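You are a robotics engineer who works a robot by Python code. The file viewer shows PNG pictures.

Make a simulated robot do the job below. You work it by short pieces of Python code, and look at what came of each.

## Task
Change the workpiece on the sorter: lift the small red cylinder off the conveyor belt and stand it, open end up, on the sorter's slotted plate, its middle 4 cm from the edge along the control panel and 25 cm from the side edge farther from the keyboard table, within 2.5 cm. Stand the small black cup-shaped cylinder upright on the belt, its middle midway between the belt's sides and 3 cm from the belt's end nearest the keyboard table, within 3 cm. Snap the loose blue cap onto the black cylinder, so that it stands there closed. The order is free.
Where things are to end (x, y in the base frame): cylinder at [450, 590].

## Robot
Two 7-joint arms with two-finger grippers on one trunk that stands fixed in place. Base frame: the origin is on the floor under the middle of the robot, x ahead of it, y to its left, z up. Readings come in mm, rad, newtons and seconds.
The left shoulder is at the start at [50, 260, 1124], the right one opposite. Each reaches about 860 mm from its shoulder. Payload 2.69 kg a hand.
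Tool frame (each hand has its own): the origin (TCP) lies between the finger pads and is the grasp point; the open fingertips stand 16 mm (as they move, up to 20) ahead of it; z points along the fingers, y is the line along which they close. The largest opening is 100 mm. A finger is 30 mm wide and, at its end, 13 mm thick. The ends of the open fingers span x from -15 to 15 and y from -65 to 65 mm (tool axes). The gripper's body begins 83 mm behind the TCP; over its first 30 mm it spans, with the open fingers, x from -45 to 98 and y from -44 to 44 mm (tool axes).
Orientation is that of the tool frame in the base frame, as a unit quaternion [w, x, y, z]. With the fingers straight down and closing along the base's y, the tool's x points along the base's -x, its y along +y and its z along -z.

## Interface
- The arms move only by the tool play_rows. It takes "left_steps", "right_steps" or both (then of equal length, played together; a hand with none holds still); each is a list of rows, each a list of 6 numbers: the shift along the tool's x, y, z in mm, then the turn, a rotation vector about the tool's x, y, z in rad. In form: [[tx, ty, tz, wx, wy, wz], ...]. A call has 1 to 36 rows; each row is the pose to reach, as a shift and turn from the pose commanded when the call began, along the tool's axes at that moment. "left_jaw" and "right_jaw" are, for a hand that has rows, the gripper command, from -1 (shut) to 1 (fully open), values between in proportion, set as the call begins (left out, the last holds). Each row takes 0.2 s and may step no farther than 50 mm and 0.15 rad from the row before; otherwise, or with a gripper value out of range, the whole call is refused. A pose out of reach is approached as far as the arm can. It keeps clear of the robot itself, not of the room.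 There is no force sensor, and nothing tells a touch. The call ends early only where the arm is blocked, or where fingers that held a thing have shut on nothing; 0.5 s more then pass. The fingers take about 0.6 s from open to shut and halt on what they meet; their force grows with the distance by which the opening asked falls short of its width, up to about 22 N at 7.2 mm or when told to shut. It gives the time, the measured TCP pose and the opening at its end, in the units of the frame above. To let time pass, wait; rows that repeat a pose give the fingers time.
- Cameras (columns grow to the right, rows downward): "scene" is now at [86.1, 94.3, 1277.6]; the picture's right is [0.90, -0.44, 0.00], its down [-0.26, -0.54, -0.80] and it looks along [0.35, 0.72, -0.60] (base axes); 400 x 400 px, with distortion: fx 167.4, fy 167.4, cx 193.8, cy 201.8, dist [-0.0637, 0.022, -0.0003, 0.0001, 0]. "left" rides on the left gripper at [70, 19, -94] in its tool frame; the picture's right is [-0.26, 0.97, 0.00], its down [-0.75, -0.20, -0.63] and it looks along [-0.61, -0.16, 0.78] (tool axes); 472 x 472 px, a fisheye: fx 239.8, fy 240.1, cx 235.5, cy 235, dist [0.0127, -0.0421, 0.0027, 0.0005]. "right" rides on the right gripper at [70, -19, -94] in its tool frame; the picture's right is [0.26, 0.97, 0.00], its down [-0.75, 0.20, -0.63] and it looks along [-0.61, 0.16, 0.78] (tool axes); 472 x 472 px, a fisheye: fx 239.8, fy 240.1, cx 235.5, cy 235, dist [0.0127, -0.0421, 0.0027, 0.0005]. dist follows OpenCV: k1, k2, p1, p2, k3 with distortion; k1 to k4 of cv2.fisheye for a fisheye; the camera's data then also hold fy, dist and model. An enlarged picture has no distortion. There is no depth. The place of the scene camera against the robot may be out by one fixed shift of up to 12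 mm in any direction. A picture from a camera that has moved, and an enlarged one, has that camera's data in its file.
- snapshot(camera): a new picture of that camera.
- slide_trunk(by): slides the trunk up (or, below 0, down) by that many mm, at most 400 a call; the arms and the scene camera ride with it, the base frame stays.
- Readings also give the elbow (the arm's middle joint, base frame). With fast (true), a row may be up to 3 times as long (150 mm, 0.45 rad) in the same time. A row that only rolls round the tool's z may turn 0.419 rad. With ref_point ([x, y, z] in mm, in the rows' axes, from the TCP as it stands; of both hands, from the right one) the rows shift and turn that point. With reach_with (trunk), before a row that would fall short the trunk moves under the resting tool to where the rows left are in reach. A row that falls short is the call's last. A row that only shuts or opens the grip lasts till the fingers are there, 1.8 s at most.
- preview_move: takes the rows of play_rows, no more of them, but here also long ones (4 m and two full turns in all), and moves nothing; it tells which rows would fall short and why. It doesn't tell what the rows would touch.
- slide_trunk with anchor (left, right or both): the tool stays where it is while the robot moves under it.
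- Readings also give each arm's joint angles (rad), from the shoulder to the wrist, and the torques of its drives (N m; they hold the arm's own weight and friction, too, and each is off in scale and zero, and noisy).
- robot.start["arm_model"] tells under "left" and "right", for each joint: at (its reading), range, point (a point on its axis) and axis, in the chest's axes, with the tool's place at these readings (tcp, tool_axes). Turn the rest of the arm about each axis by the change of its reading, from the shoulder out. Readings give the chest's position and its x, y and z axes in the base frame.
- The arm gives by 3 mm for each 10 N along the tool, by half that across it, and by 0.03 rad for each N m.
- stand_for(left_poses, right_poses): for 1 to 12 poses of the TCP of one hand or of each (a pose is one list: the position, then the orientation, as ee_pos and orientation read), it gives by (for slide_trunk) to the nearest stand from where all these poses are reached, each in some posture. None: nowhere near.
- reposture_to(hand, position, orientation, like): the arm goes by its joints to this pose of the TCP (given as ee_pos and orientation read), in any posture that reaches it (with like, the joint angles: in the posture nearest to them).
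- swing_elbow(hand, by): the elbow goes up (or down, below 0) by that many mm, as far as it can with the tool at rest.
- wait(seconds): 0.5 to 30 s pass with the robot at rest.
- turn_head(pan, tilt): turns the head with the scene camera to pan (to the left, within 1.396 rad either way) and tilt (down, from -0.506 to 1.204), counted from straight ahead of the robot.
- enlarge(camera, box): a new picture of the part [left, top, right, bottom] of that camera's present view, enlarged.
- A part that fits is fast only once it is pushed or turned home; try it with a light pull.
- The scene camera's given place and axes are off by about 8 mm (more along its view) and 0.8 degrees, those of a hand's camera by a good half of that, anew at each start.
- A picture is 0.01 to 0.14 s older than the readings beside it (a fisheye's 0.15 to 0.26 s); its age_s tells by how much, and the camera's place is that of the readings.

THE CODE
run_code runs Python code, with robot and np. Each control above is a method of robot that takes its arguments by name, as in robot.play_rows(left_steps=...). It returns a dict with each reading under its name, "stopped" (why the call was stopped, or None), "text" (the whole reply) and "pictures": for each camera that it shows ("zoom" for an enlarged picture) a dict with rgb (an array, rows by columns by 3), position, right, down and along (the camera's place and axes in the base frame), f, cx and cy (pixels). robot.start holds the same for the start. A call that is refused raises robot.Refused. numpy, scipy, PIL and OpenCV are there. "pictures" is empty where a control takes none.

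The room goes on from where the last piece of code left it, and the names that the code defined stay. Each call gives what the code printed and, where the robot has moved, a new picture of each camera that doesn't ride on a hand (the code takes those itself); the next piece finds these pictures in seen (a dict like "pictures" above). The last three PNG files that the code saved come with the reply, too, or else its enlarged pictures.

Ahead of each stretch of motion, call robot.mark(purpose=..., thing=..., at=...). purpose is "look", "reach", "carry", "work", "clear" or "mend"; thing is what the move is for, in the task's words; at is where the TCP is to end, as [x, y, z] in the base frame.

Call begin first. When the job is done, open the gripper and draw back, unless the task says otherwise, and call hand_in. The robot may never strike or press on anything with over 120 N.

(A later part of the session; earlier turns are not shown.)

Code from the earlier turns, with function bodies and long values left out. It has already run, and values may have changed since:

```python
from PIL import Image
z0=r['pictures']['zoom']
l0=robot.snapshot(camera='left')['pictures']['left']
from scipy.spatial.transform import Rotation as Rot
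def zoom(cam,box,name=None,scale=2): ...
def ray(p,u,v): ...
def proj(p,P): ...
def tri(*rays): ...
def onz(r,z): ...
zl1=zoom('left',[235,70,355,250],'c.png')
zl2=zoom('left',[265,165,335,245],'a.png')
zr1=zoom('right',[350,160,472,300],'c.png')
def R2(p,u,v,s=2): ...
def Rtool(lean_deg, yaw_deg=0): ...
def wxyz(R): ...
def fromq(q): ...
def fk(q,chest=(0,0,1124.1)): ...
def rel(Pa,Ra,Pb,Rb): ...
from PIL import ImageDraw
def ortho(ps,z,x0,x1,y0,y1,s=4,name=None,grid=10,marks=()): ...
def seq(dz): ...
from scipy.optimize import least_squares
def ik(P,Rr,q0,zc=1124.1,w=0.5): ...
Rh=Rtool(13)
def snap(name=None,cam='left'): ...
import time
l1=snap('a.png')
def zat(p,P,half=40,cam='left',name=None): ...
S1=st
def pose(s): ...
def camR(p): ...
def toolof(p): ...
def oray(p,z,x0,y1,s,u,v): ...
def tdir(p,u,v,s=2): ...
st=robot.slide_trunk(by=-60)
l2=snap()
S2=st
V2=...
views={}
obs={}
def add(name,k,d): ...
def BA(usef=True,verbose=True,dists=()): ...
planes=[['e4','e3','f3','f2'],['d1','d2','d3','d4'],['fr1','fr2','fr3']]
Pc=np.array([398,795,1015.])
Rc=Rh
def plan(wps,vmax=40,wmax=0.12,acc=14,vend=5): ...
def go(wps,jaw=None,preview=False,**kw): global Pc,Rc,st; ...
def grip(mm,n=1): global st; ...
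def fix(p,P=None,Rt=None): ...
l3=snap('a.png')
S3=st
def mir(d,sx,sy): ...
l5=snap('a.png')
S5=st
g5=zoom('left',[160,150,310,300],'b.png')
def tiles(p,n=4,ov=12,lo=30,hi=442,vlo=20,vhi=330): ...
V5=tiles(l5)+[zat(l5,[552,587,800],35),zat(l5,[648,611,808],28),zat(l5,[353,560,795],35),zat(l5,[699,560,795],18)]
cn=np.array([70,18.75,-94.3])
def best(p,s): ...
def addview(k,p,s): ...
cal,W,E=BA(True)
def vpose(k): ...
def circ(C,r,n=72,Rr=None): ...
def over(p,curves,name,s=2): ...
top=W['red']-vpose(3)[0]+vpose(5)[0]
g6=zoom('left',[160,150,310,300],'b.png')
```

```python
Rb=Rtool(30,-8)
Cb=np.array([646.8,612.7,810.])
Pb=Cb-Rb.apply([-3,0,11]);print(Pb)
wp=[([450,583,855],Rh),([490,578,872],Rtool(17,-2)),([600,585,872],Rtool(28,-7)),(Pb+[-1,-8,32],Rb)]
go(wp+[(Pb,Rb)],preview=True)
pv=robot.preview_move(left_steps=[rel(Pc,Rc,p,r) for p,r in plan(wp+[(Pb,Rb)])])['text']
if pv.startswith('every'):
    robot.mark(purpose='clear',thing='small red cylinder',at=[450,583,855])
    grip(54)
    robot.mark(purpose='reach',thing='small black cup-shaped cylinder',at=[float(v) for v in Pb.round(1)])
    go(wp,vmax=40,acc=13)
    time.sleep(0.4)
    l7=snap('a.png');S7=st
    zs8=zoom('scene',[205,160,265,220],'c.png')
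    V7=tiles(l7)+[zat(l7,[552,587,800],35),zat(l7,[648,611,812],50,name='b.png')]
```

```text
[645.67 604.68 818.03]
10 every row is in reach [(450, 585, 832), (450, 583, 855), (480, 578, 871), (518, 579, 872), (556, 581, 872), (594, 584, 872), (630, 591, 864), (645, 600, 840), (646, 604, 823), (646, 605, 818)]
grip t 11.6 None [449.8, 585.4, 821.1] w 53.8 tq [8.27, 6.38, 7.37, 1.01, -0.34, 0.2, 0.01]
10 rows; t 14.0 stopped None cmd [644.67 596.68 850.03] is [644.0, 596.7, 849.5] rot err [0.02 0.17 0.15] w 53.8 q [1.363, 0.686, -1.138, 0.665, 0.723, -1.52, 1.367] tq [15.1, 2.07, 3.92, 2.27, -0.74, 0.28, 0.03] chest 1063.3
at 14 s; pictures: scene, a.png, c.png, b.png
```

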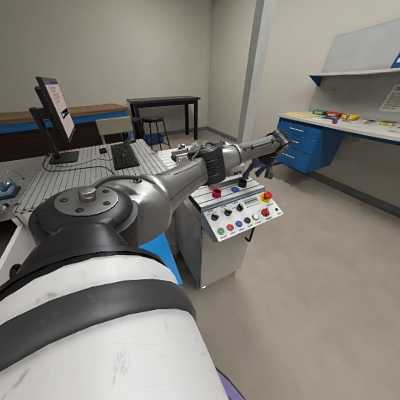

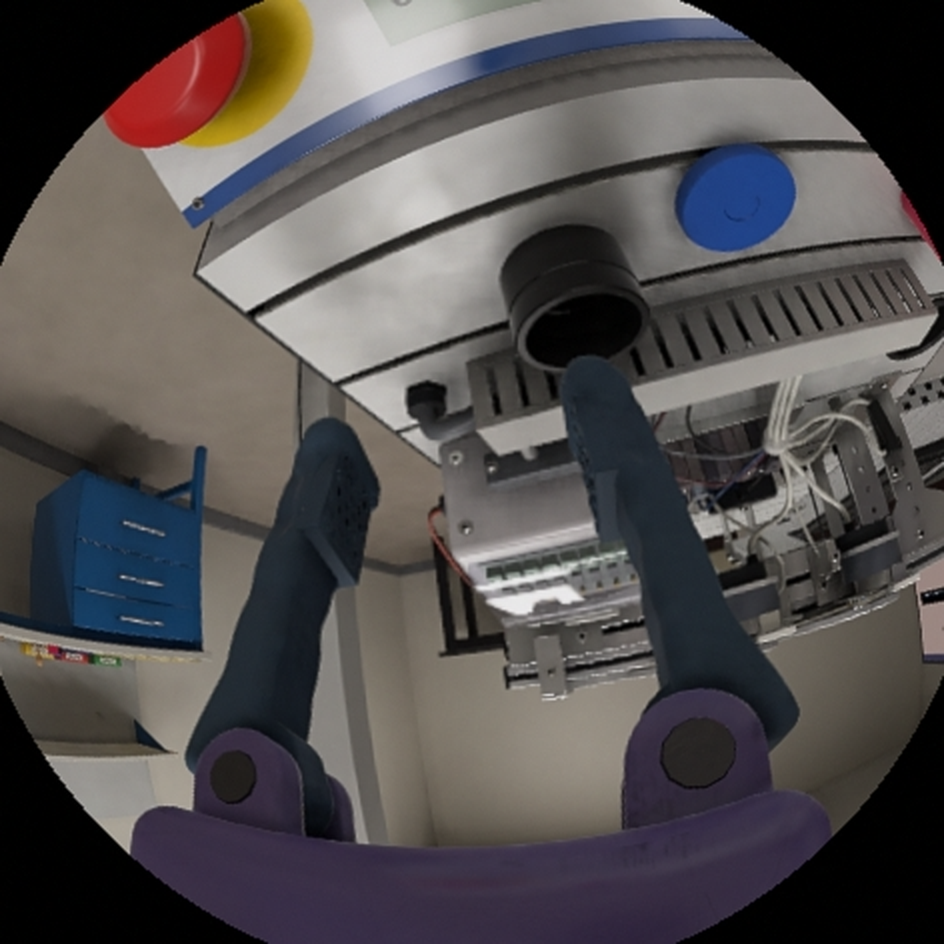

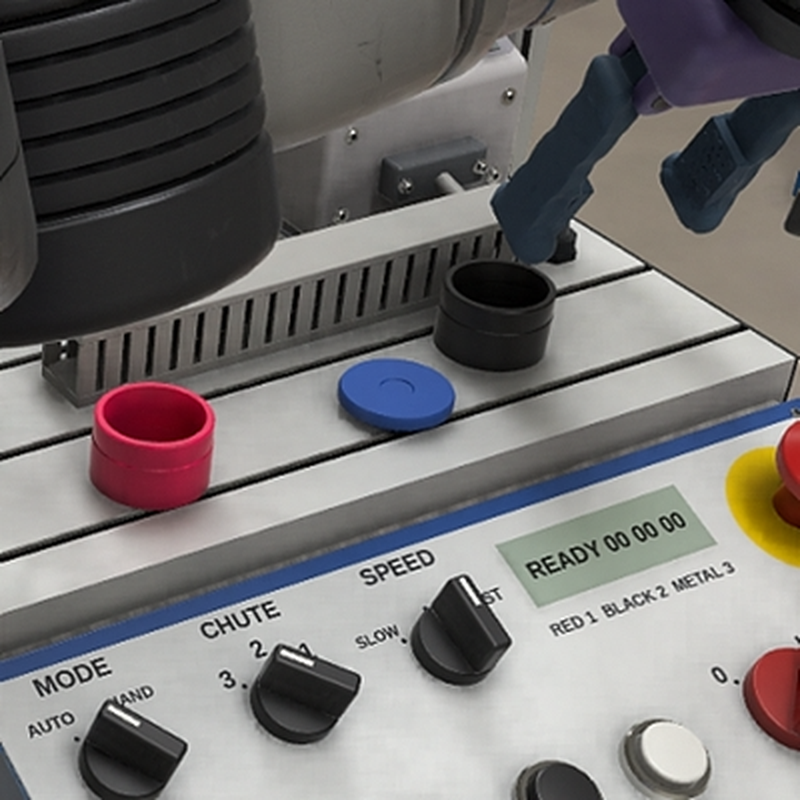

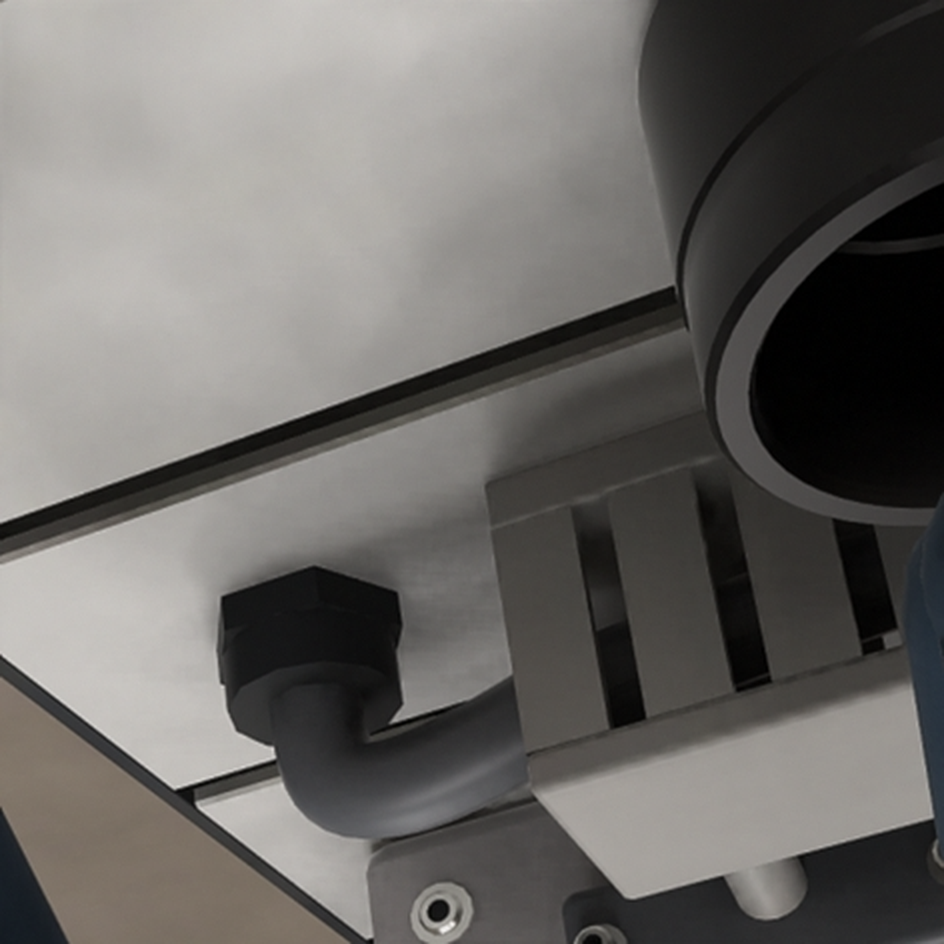

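```python
l7b=snap()
print('change since last picture',np.abs(l7b['rgb'].astype(int)-l7['rgb']).mean())
V7+=[zat(l7,[612,610,810],50,name='b.png')]
B7=best(l7,S7);print(B7[0])
ortho([fix(p,*B7) for p in V7],818.9,510,720,520,680,s=5,name='a.png',grid=10)
ortho([fix(p,*B7) for p in V7],793.85,510,720,520,680,s=5,name='c.png',grid=10);
```

```text
change since last picture 10.089137161256344
[644.7  596.04 849.55]
at 14 s; pictures: b.png, a.png, c.png
```

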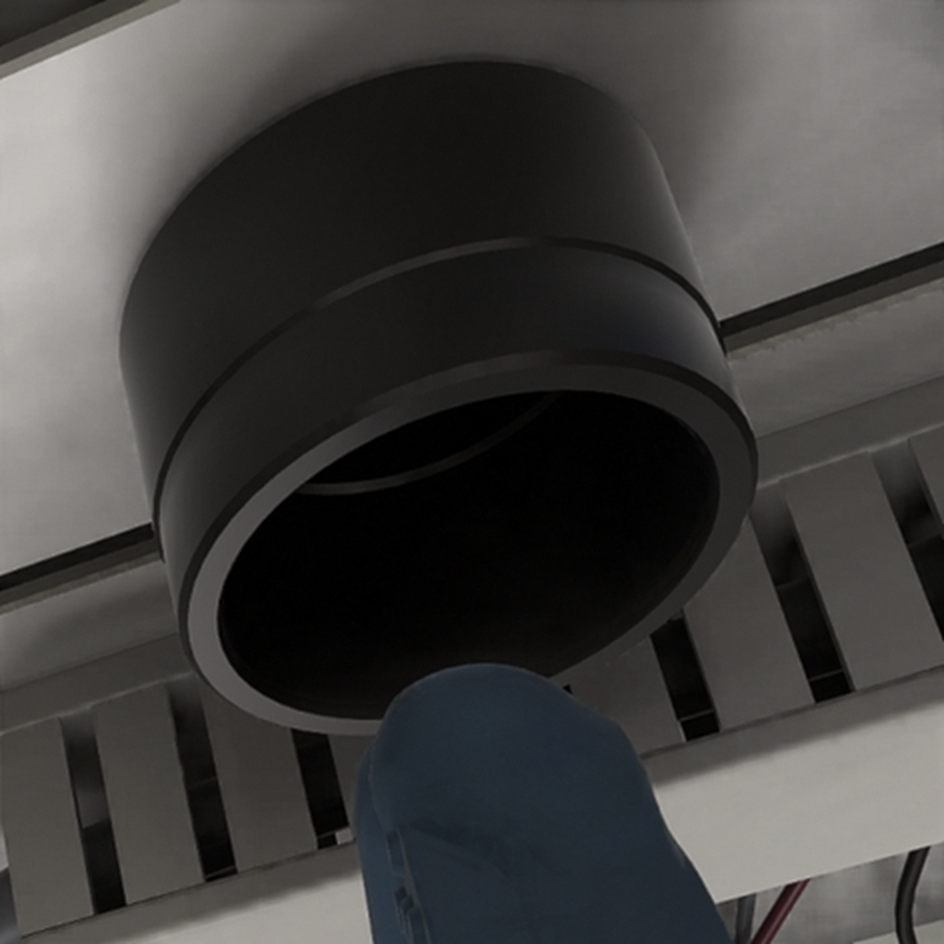

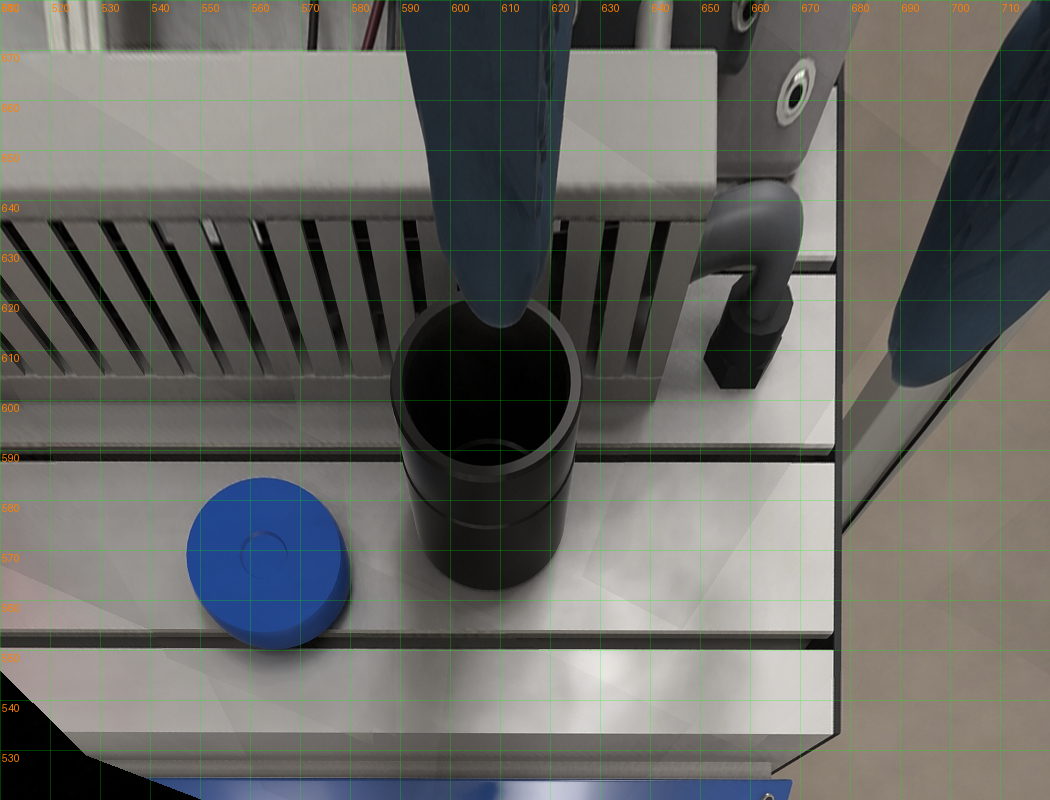

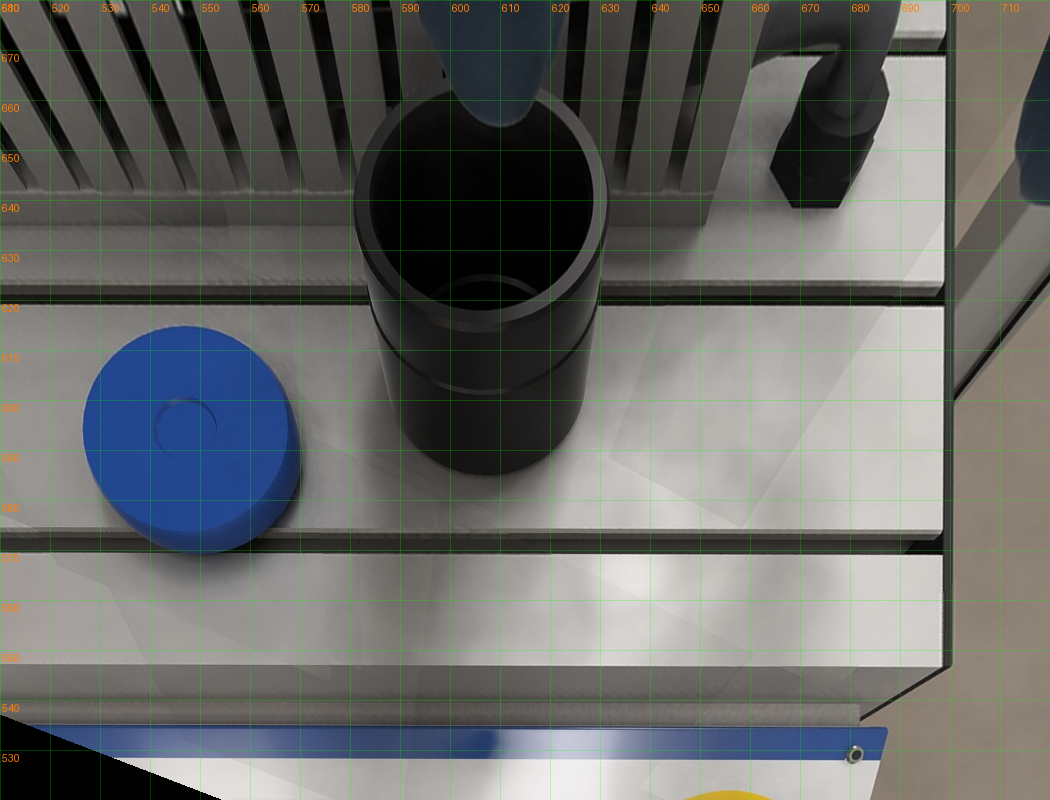

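```python
addview(7,l7,S7)
def addf(name,k,Bk,z,x0,y1,s,u,v):
    d=oray(fix(views[k][2],*Bk),z,x0,y1,s,u,v)
    obs.setdefault(name,{})[k]=(Bk[1]*Rot.from_rotvec(cal[3:6])).inv().apply(d)
for k,a in dict(c1=(942.5,666.5),f1=(943,542),f2=(943.5,294),f3=(945,43),ps1=(856,755),cap=(185.5,428.5)).items(): addf(k,7,B7,793.85,510,680,5,*a)
for k,a in dict(d3=(716,50),d4=(716,186),black2=(486,381.5)).items(): addf(k,7,B7,818.9,510,680,5,*a)
cal,W,E=BA(True)
P7,R7=vpose(7)
print(E)
Cb=onz((P7+R7.apply(cn+cal[:3]),(R7*Rot.from_rotvec(cal[3:6])).apply(obs['black2'][7])),W['c1'][2]+25);print(Cb)
Rb=Rtool(10,-13)
Pb=Cb+[0,0,-9]-Rb.apply([0,0,11]);print(Pb)
for sx in (-15,15):
    for sy in (26,46): print(Pb+Rb.apply([sx,sy,19]))
```

```text
dc [0.8  1.37 3.59] +- [0.52 0.32 1.45] dr deg [-0.25 -0.2  -0.18] +- [0.07 0.06 0.09] F [ 10.49  51.31   3.22  43.24 -23.38  11.75  32.51 -77.45] chi2 60.146824659639364 415 sd pt [0.35 0.79 1.57]
{'fr1': [351.2, 851.0, 922.5], 'fr2': [351.2, 859.2, 922.5], 'fr3': [433.0, 851.0, 922.5], 'nr1': [352.7, 804.8, 921.4], 'nr2': [352.8, 793.5, 921.2], 'wp': [425.8, 792.2, 917.5], 'screw': [434.1, 785.4, 919.8], 'lens': [424.8, 867.4, 931.7], 's1': [418.1, 870.2, 937.4], 's2': [432.2, 870.4, 937.1], 'post': [442.2, 862.3, 924.0], 'red': [395.3, 828.4, 935.1], 'g1': [452.2, 779.9, 928.1], 'g2': [450.4, 772.1, 928.0], 'ring': [394.4, 710.0, 792.6], 'e4': [352.7, 723.8, 791.2], 'e3': [352.5, 673.7, 791.2], 'f3': [699.3, 673.0, 791.2], 'f2': [699.3, 623.0, 791.1], 'd1': [450.7, 661.7, 820.9], 'd2': [450.3, 636.3, 820.9], 'd3': [650.8, 661.2, 821.0], 'd4': [650.8, 635.7, 820.9], 'e2': [352.2, 623.7, 791.1], 'e1': [352.1, 573.6, 791.1], 'c0': [352.0, 548.7, 791.2], 'f1': [699.1, 573.0, 791.1], 'c1': [699.0, 548.0, 791.1], 'ps0': [360.0, 536.0, 778.1], 'ps1':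 [690.9, 535.0, 777.7], 'cap': [551.0, 588.9, 798.2], 'black': [647.0, 612.6, 816.2]}
{0: array([-0.25, -0.16,  0.22,  0.  , -0.  ,  0.  ]), 1: array([ 0.01, -0.05, -0.53, -0.  , -0.  , -0.  ]), 2: array([ 0.85, -0.09,  0.2 , -0.  , -0.  , -0.  ]), 3: array([-0.49,  0.23,  0.14, -0.  ,  0.  ,  0.  ]), 5: array([ 0.05, -0.12, -0.18,  0.  ,  0.  , -0.  ]), 7: array([-0.18,  0.2 ,  0.16, -0.  ,  0.  ,  0.  ])}
[607.1 605.8 816.1]
[606.67 603.94 817.93]
[585.4  627.4  801.83]
[565.91 631.89 801.83]
[578.76 598.61 796.62]
[559.27 603.11 796.62]
at 14 s; pictures: none, as the robot has not moved
```

```python
Pb=np.array([606.7,604,820.])
robot.mark(purpose='reach',thing='small black cup-shaped cylinder',at=[606.7,604,820])
go([([607,602.5,847],Rtool(11,-13)),(Pb+[0,0,14],Rb),(Pb,Rb)],vmax=30,wmax=0.12,acc=9,vend=4)
time.sleep(0.4)
l8=snap('a.png');S8=st;g8=zoom('left',[160,150,310,300],'b.png')
zs9=zoom('scene',[215,165,255,205],'c.png')
print(best(l8,S8)[0])
```

```text
7 rows; t 15.6 stopped None cmd [606.7 604.  820. ] is [607.1, 603.7, 821.1] rot err [-0.03  0.01 -0.13] w 53.8 q [1.304, 0.771, -0.976, 0.613, 0.97, -1.562, 1.107] tq [14.45, 2.8, 3.94, 3.05, -0.27, 0.28, 0.06] chest 1063.3
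[607.7  603.66 820.52]
at 16 s; pictures: scene, a.png, b.png, c.png
```

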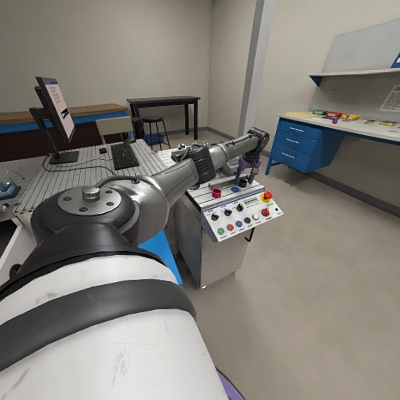

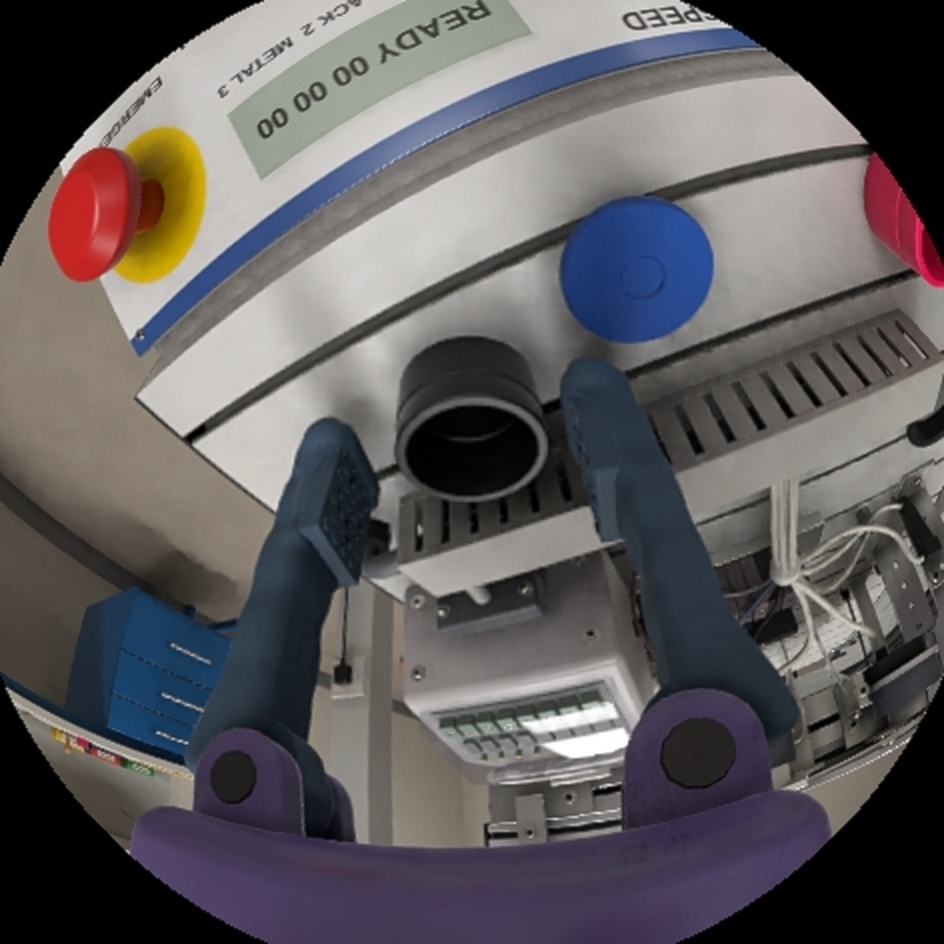

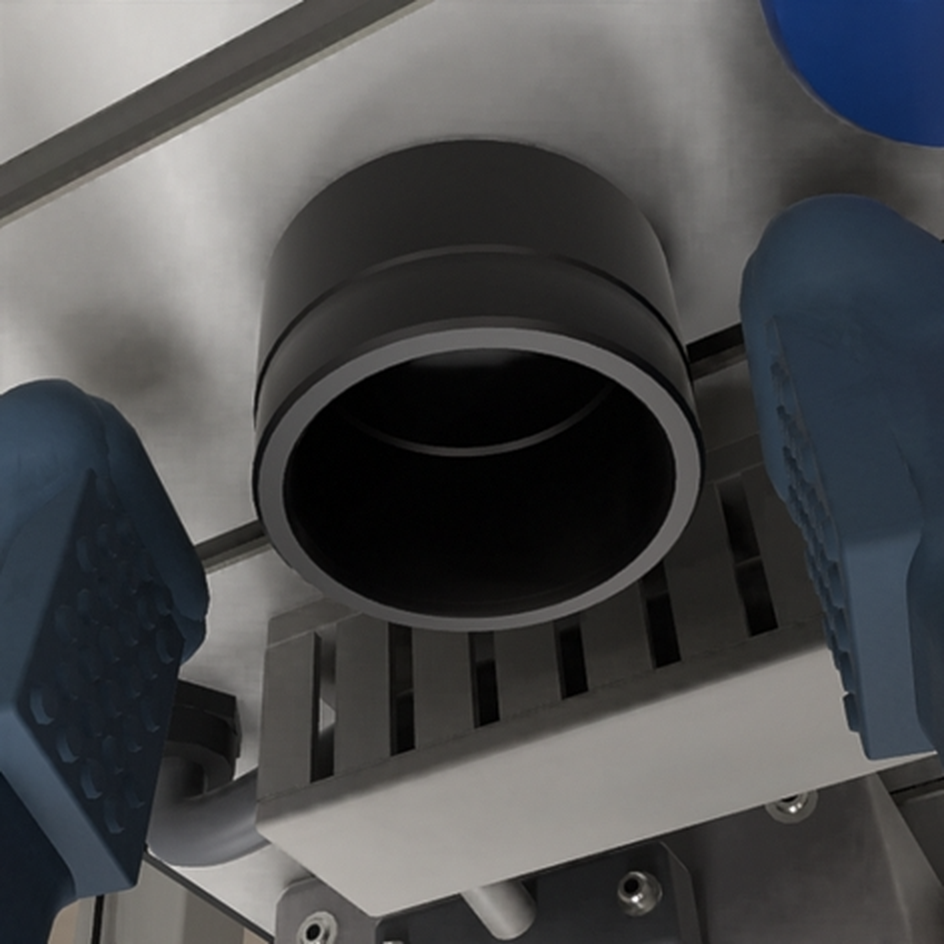

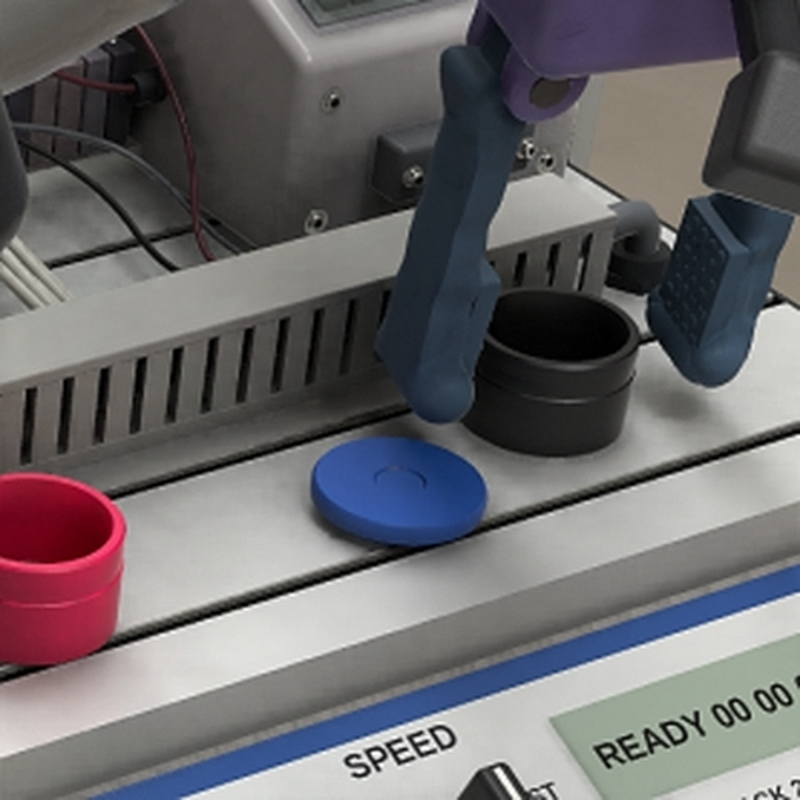

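```python
V8=tiles(l8)+[zat(l8,[552,587,798],50),g8]
grip(0)
time.sleep(0.4)
g9=zoom('left',[160,150,310,300],'b.png');S9=st
print(best(g9,S9)[0])
ortho([fix(p,*vpose(2)) for p in V2],910,320,440,785,875,s=8,name='a.png',marks=[(372.5,828,20)])
ortho([fix(p,*vpose(2)) for p in V2],894,320,440,785,875,s=8,name='c.png');
```

```text
grip t 16.6 None [608.0, 605.5, 820.3] w 39.6 tq [14.76, 2.2, 3.76, 2.73, -0.33, 0.23, -0.03]
[607.89 605.12 820.  ]
at 17 s; pictures: scene, b.png, a.png, c.png
```

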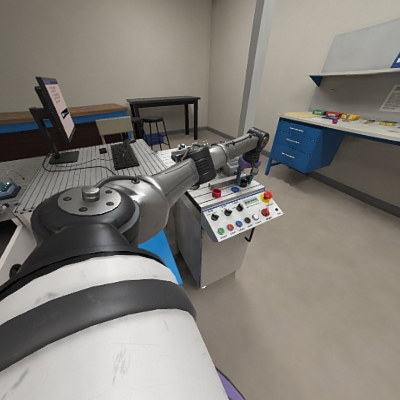

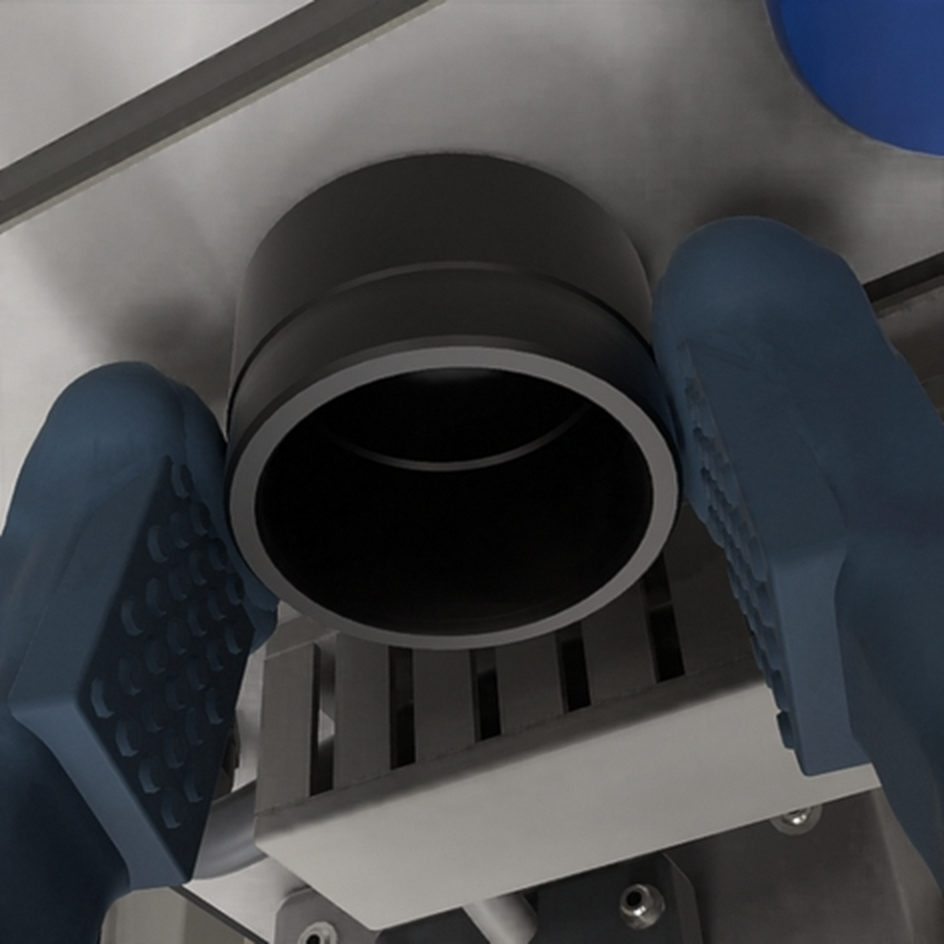

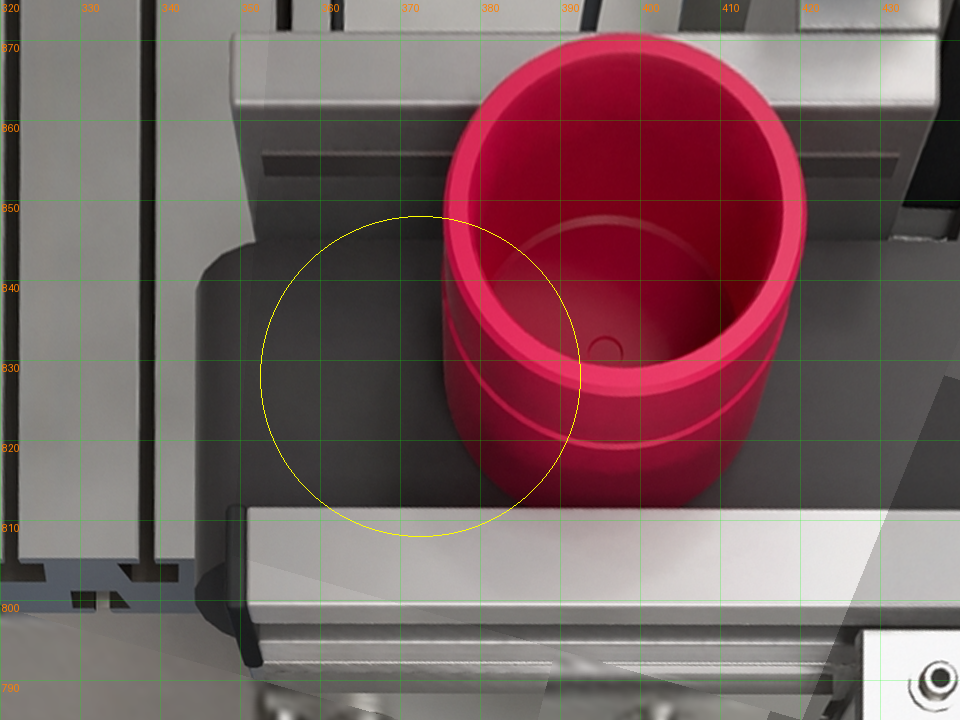

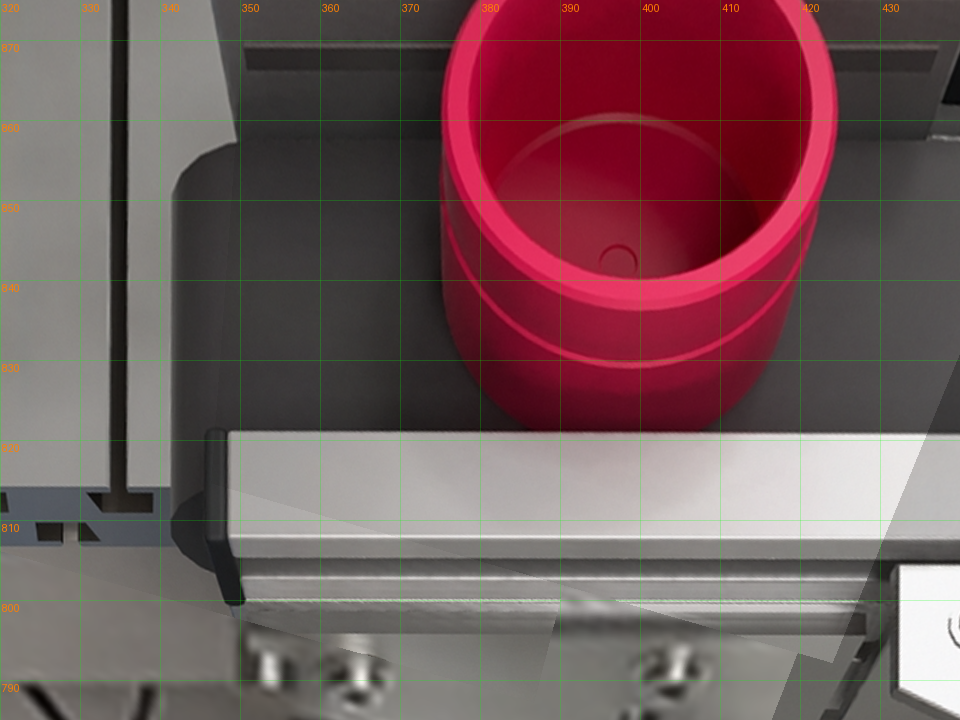

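```python
Rk=Rtool(10,0)
robot.mark(purpose='carry',thing='small black cup-shaped cylinder',at=[372.5,826,938])
go([([605,602,850],Rb),([560,615,920],Rtool(10,-11)),([480,690,978],Rtool(10,-6)),([400,790,982],Rtool(10,-1)),([372.5,826,960],Rk)],vmax=42,acc=13)
time.sleep(0.5)
l10=snap('a.png');S10=st;g10=zoom('left',[160,150,310,300],'b.png')
zs10=zoom('scene',[160,125,210,175],'c.png')
V10=tiles(l10)
print(best(l10,S10)[0])
```

```text
14 rows; t 19.7 stopped None cmd [372.5 826.  960. ] is [372.6, 824.6, 961.3] rot err [-0.02 -0.09  0.07] w 39.6 q [1.478, 1.297, -0.888, 0.667, 0.935, -1.784, 0.812] tq [7.25, 1.75, 3.7, 3.47, -0.21, 0.32, 0.04] chest 1063.7
[372.59 824.14 960.55]
at 20 s; pictures: scene, a.png, b.png, c.png
```

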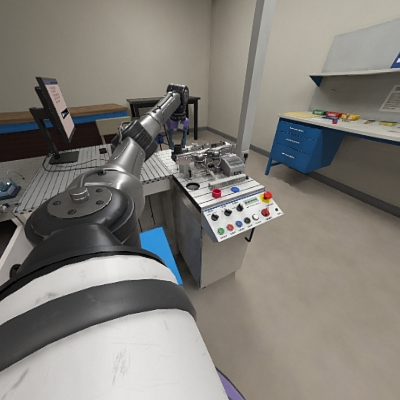

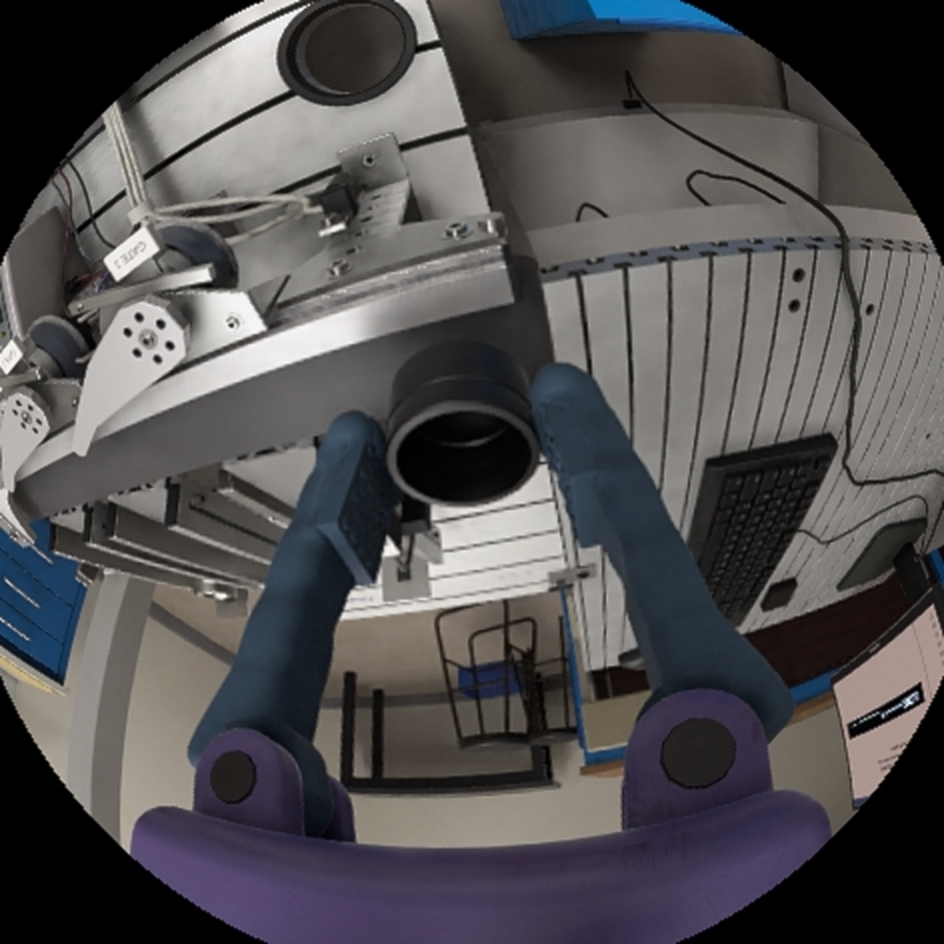

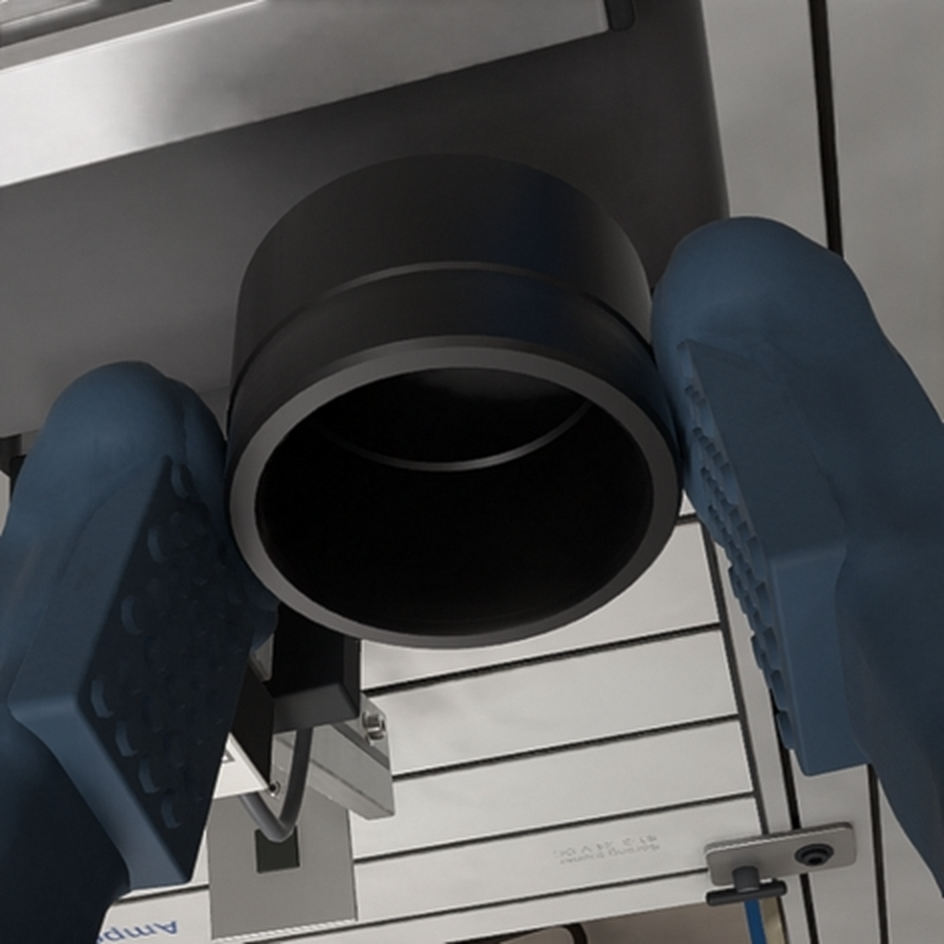

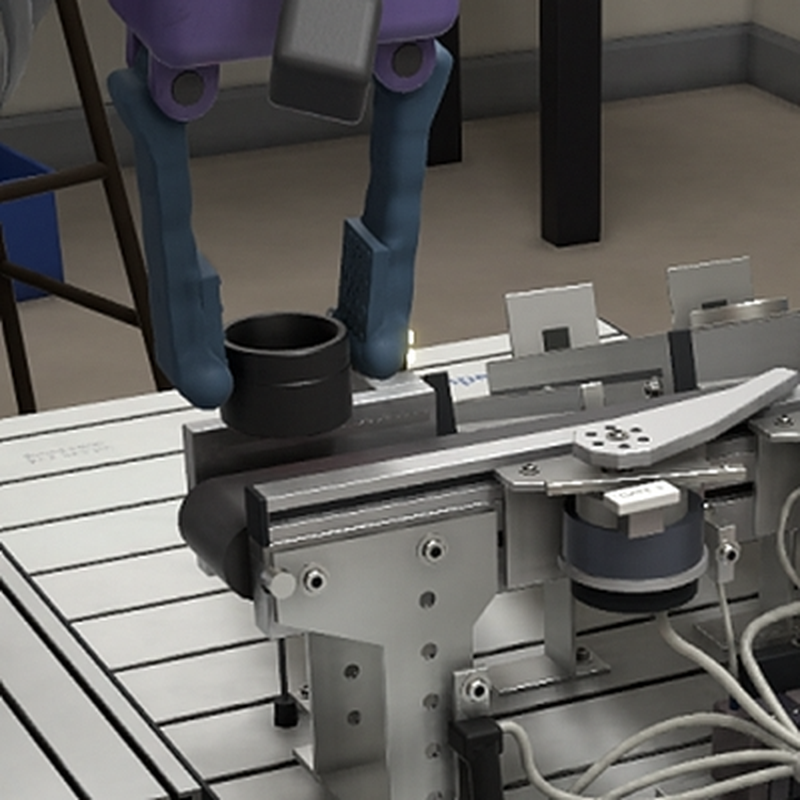

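```python
from scipy.ndimage import map_coordinates,gaussian_filter
def fitc(p,C,r,sign,chan=None,span=1.5,free='xyz',ang=None,iters=3,Rr=None):
    # sign: +1 brighter outward, -1 darker outward, 0 any colour edge
    im=p['rgb'].astype(float);C=np.array(C,float)
    a=np.radians(np.arange(0,360,3.) if ang is None else ang);U=np.stack([np.cos(a),np.sin(a),0*a],1)
    tilt=np.zeros(2)
    for it in range(iters):
        Ut=Rot.from_rotvec([*tilt,0]).apply(U)
        rr=np.linspace(-span,span,61)*(1 if it==0 else 0.4)+r
        X=C+Ut[:,None]*rr[None,:,None];uv=proj(p,X.reshape(-1,3))
        I=np.stack([map_coordinates(gaussian_filter(im[...,k],0.7),[uv[:,1],uv[:,0]],order=3,mode='nearest').reshape(len(a),-1) for k in range(3)],-1)
        G=np.gradient(I,axis=1)
        g=np.linalg.norm(G,axis=2) if sign==0 else sign*G@(np.ones(3) if chan is None else np.array(chan,float))
        j=g.argmax(1);D=X[np.arange(len(a)),j]-p['position']
        def unpack(x): return np.array([x[0],x[1],x[2] if 'z' in free else C[2]]),(x[3] if 'r' in free else r),(x[4:6] if 't' in free else tilt)
        def f(x):
            c,r_,t=unpack(x);n=Rot.from_rotvec([*t,0]).apply([0,0,1])
            Q=p['position']+D*(((c-p['position'])@n)/(D@n))[:,None]
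            return np.linalg.norm(Q-c,axis=1)-r_
        s=least_squares(f,np.r_[C,r,tilt],loss='cauchy',f_scale=0.08)
        C,r,tilt=unpack(s.x)
    return C,round(float(r),2),np.degrees(tilt),round(float(np.median(np.abs(s.fun))),3)
B8=best(l8,S8);B9=best(g9,S9);B10=best(l10,S10)
print('on plate, inner',fitc(fix(g8,*B8),[607.1,605,816.1],17,1,free='xyr'),B8[0])
print('gripped',fitc(fix(g9,*B9),[608.5,606.5,816],17,1,free='xyz'),B9[0])
r=fitc(fix(g10,*B10),B10[0]+[0,1.5,-4.3],17,1,free='xyz');print('held',r,B10[0])
print('held tilt',fitc(fix(g10,*B10),r[0],17,1,free='xyzt'))
over(fix(g10,*B10),[circ(r[0],17),circ(r[0]-[0,0,24.3],20)],'b.png')
ortho([fix(p,*B10) for p in V10],921.4,320,450,775,875,s=8,name='a.png',marks=[(r[0][0],r[0][1],20)]);
```

```text
on plate, inner (array([605.5 , 604.94, 816.1 ]), 16.82, array([0., 0.]), 0.018) [607.7  603.66 820.52]
gripped (array([608.09, 606.21, 816.77]), 17.0, array([0., 0.]), 0.021) [607.89 605.12 820.  ]
held (array([372.52, 825.19, 957.4 ]), 17.0, array([0., 0.]), 0.023) [372.59 824.14 960.55]
held tilt (array([372.49, 825.14, 957.45]), 17.0, array([-0.12, -0.22]), 0.017)
at 20 s; pictures: b.png, a.png
```

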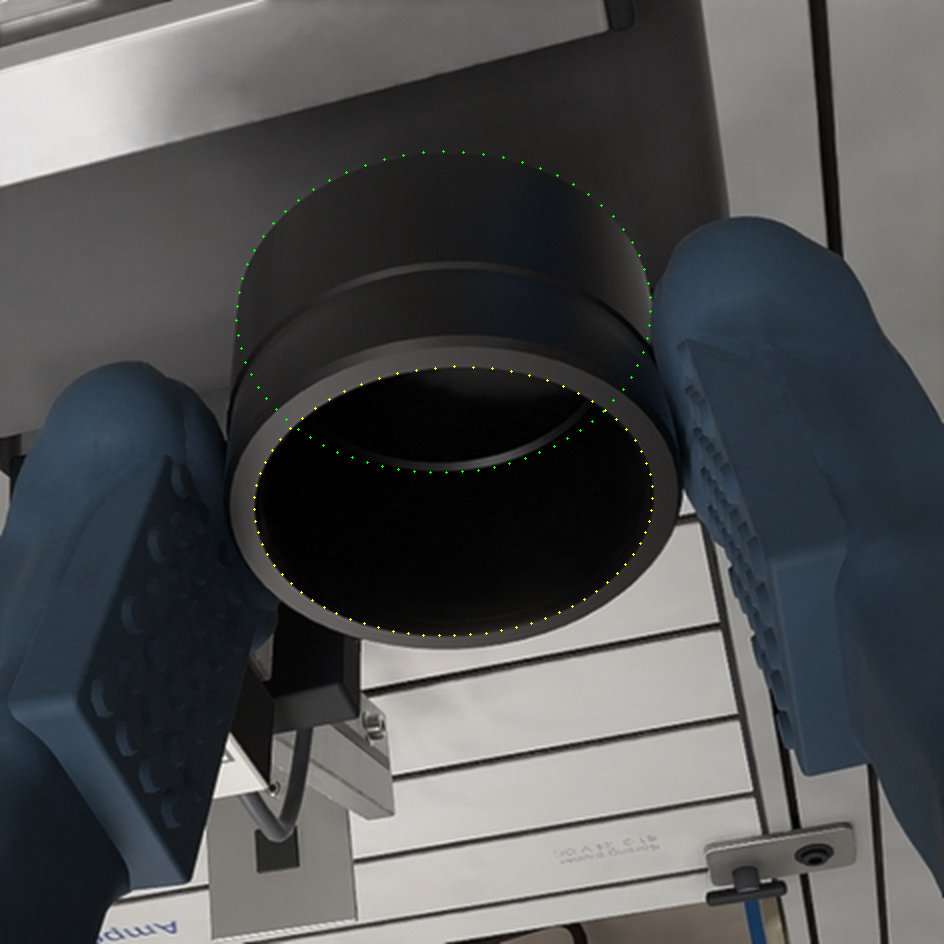

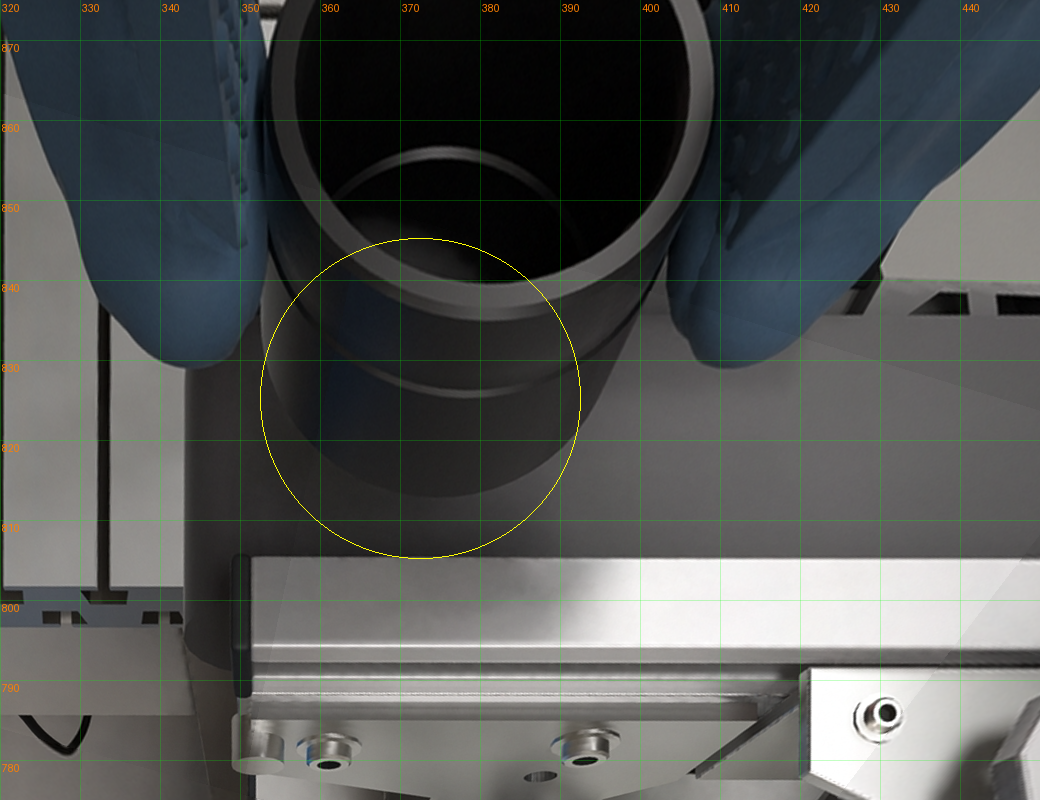

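```python
robot.mark(purpose='carry',thing='small black cup-shaped cylinder',at=[372,829,938.3])
go([([372,829,953],Rk),([372,829,938.3],Rk)],vmax=10,acc=6,vend=3)
time.sleep(0.5)
g11=zoom('left',[160,150,310,300],'b.png');S11=st;B11=best(g11,S11);l11=snap();V11=tiles(l11)
zs11=zoom('scene',[160,125,210,175],'c.png')
r=fitc(fix(g11,*B11),B11[0]+[0,1.5,-4.3],16.85,1,free='xyzt');print(r,B11[0])
ortho([fix(p,*B11) for p in V11],921.4,320,450,775,875,s=8,name='a.png',marks=[(r[0][0],r[0][1],20)]);
```

```text
4 rows; t 20.8 stopped None cmd [372.  829.  938.3] is [372.4, 828.5, 939.6] rot err [ 0.15 -0.09  0.15] w 39.6 q [1.459, 1.321, -0.984, 0.672, 1.035, -1.721, 0.831] tq [7.38, 1.72, 4.29, 2.35, -0.23, 0.27, -0.07] chest 1063.7
(array([371.89, 828.69, 937.11]), 16.85, array([-0.08, -0.22]), 0.019) [372.17 828.46 939.5 ]
at 21 s; pictures: scene, b.png, c.png, a.png
```

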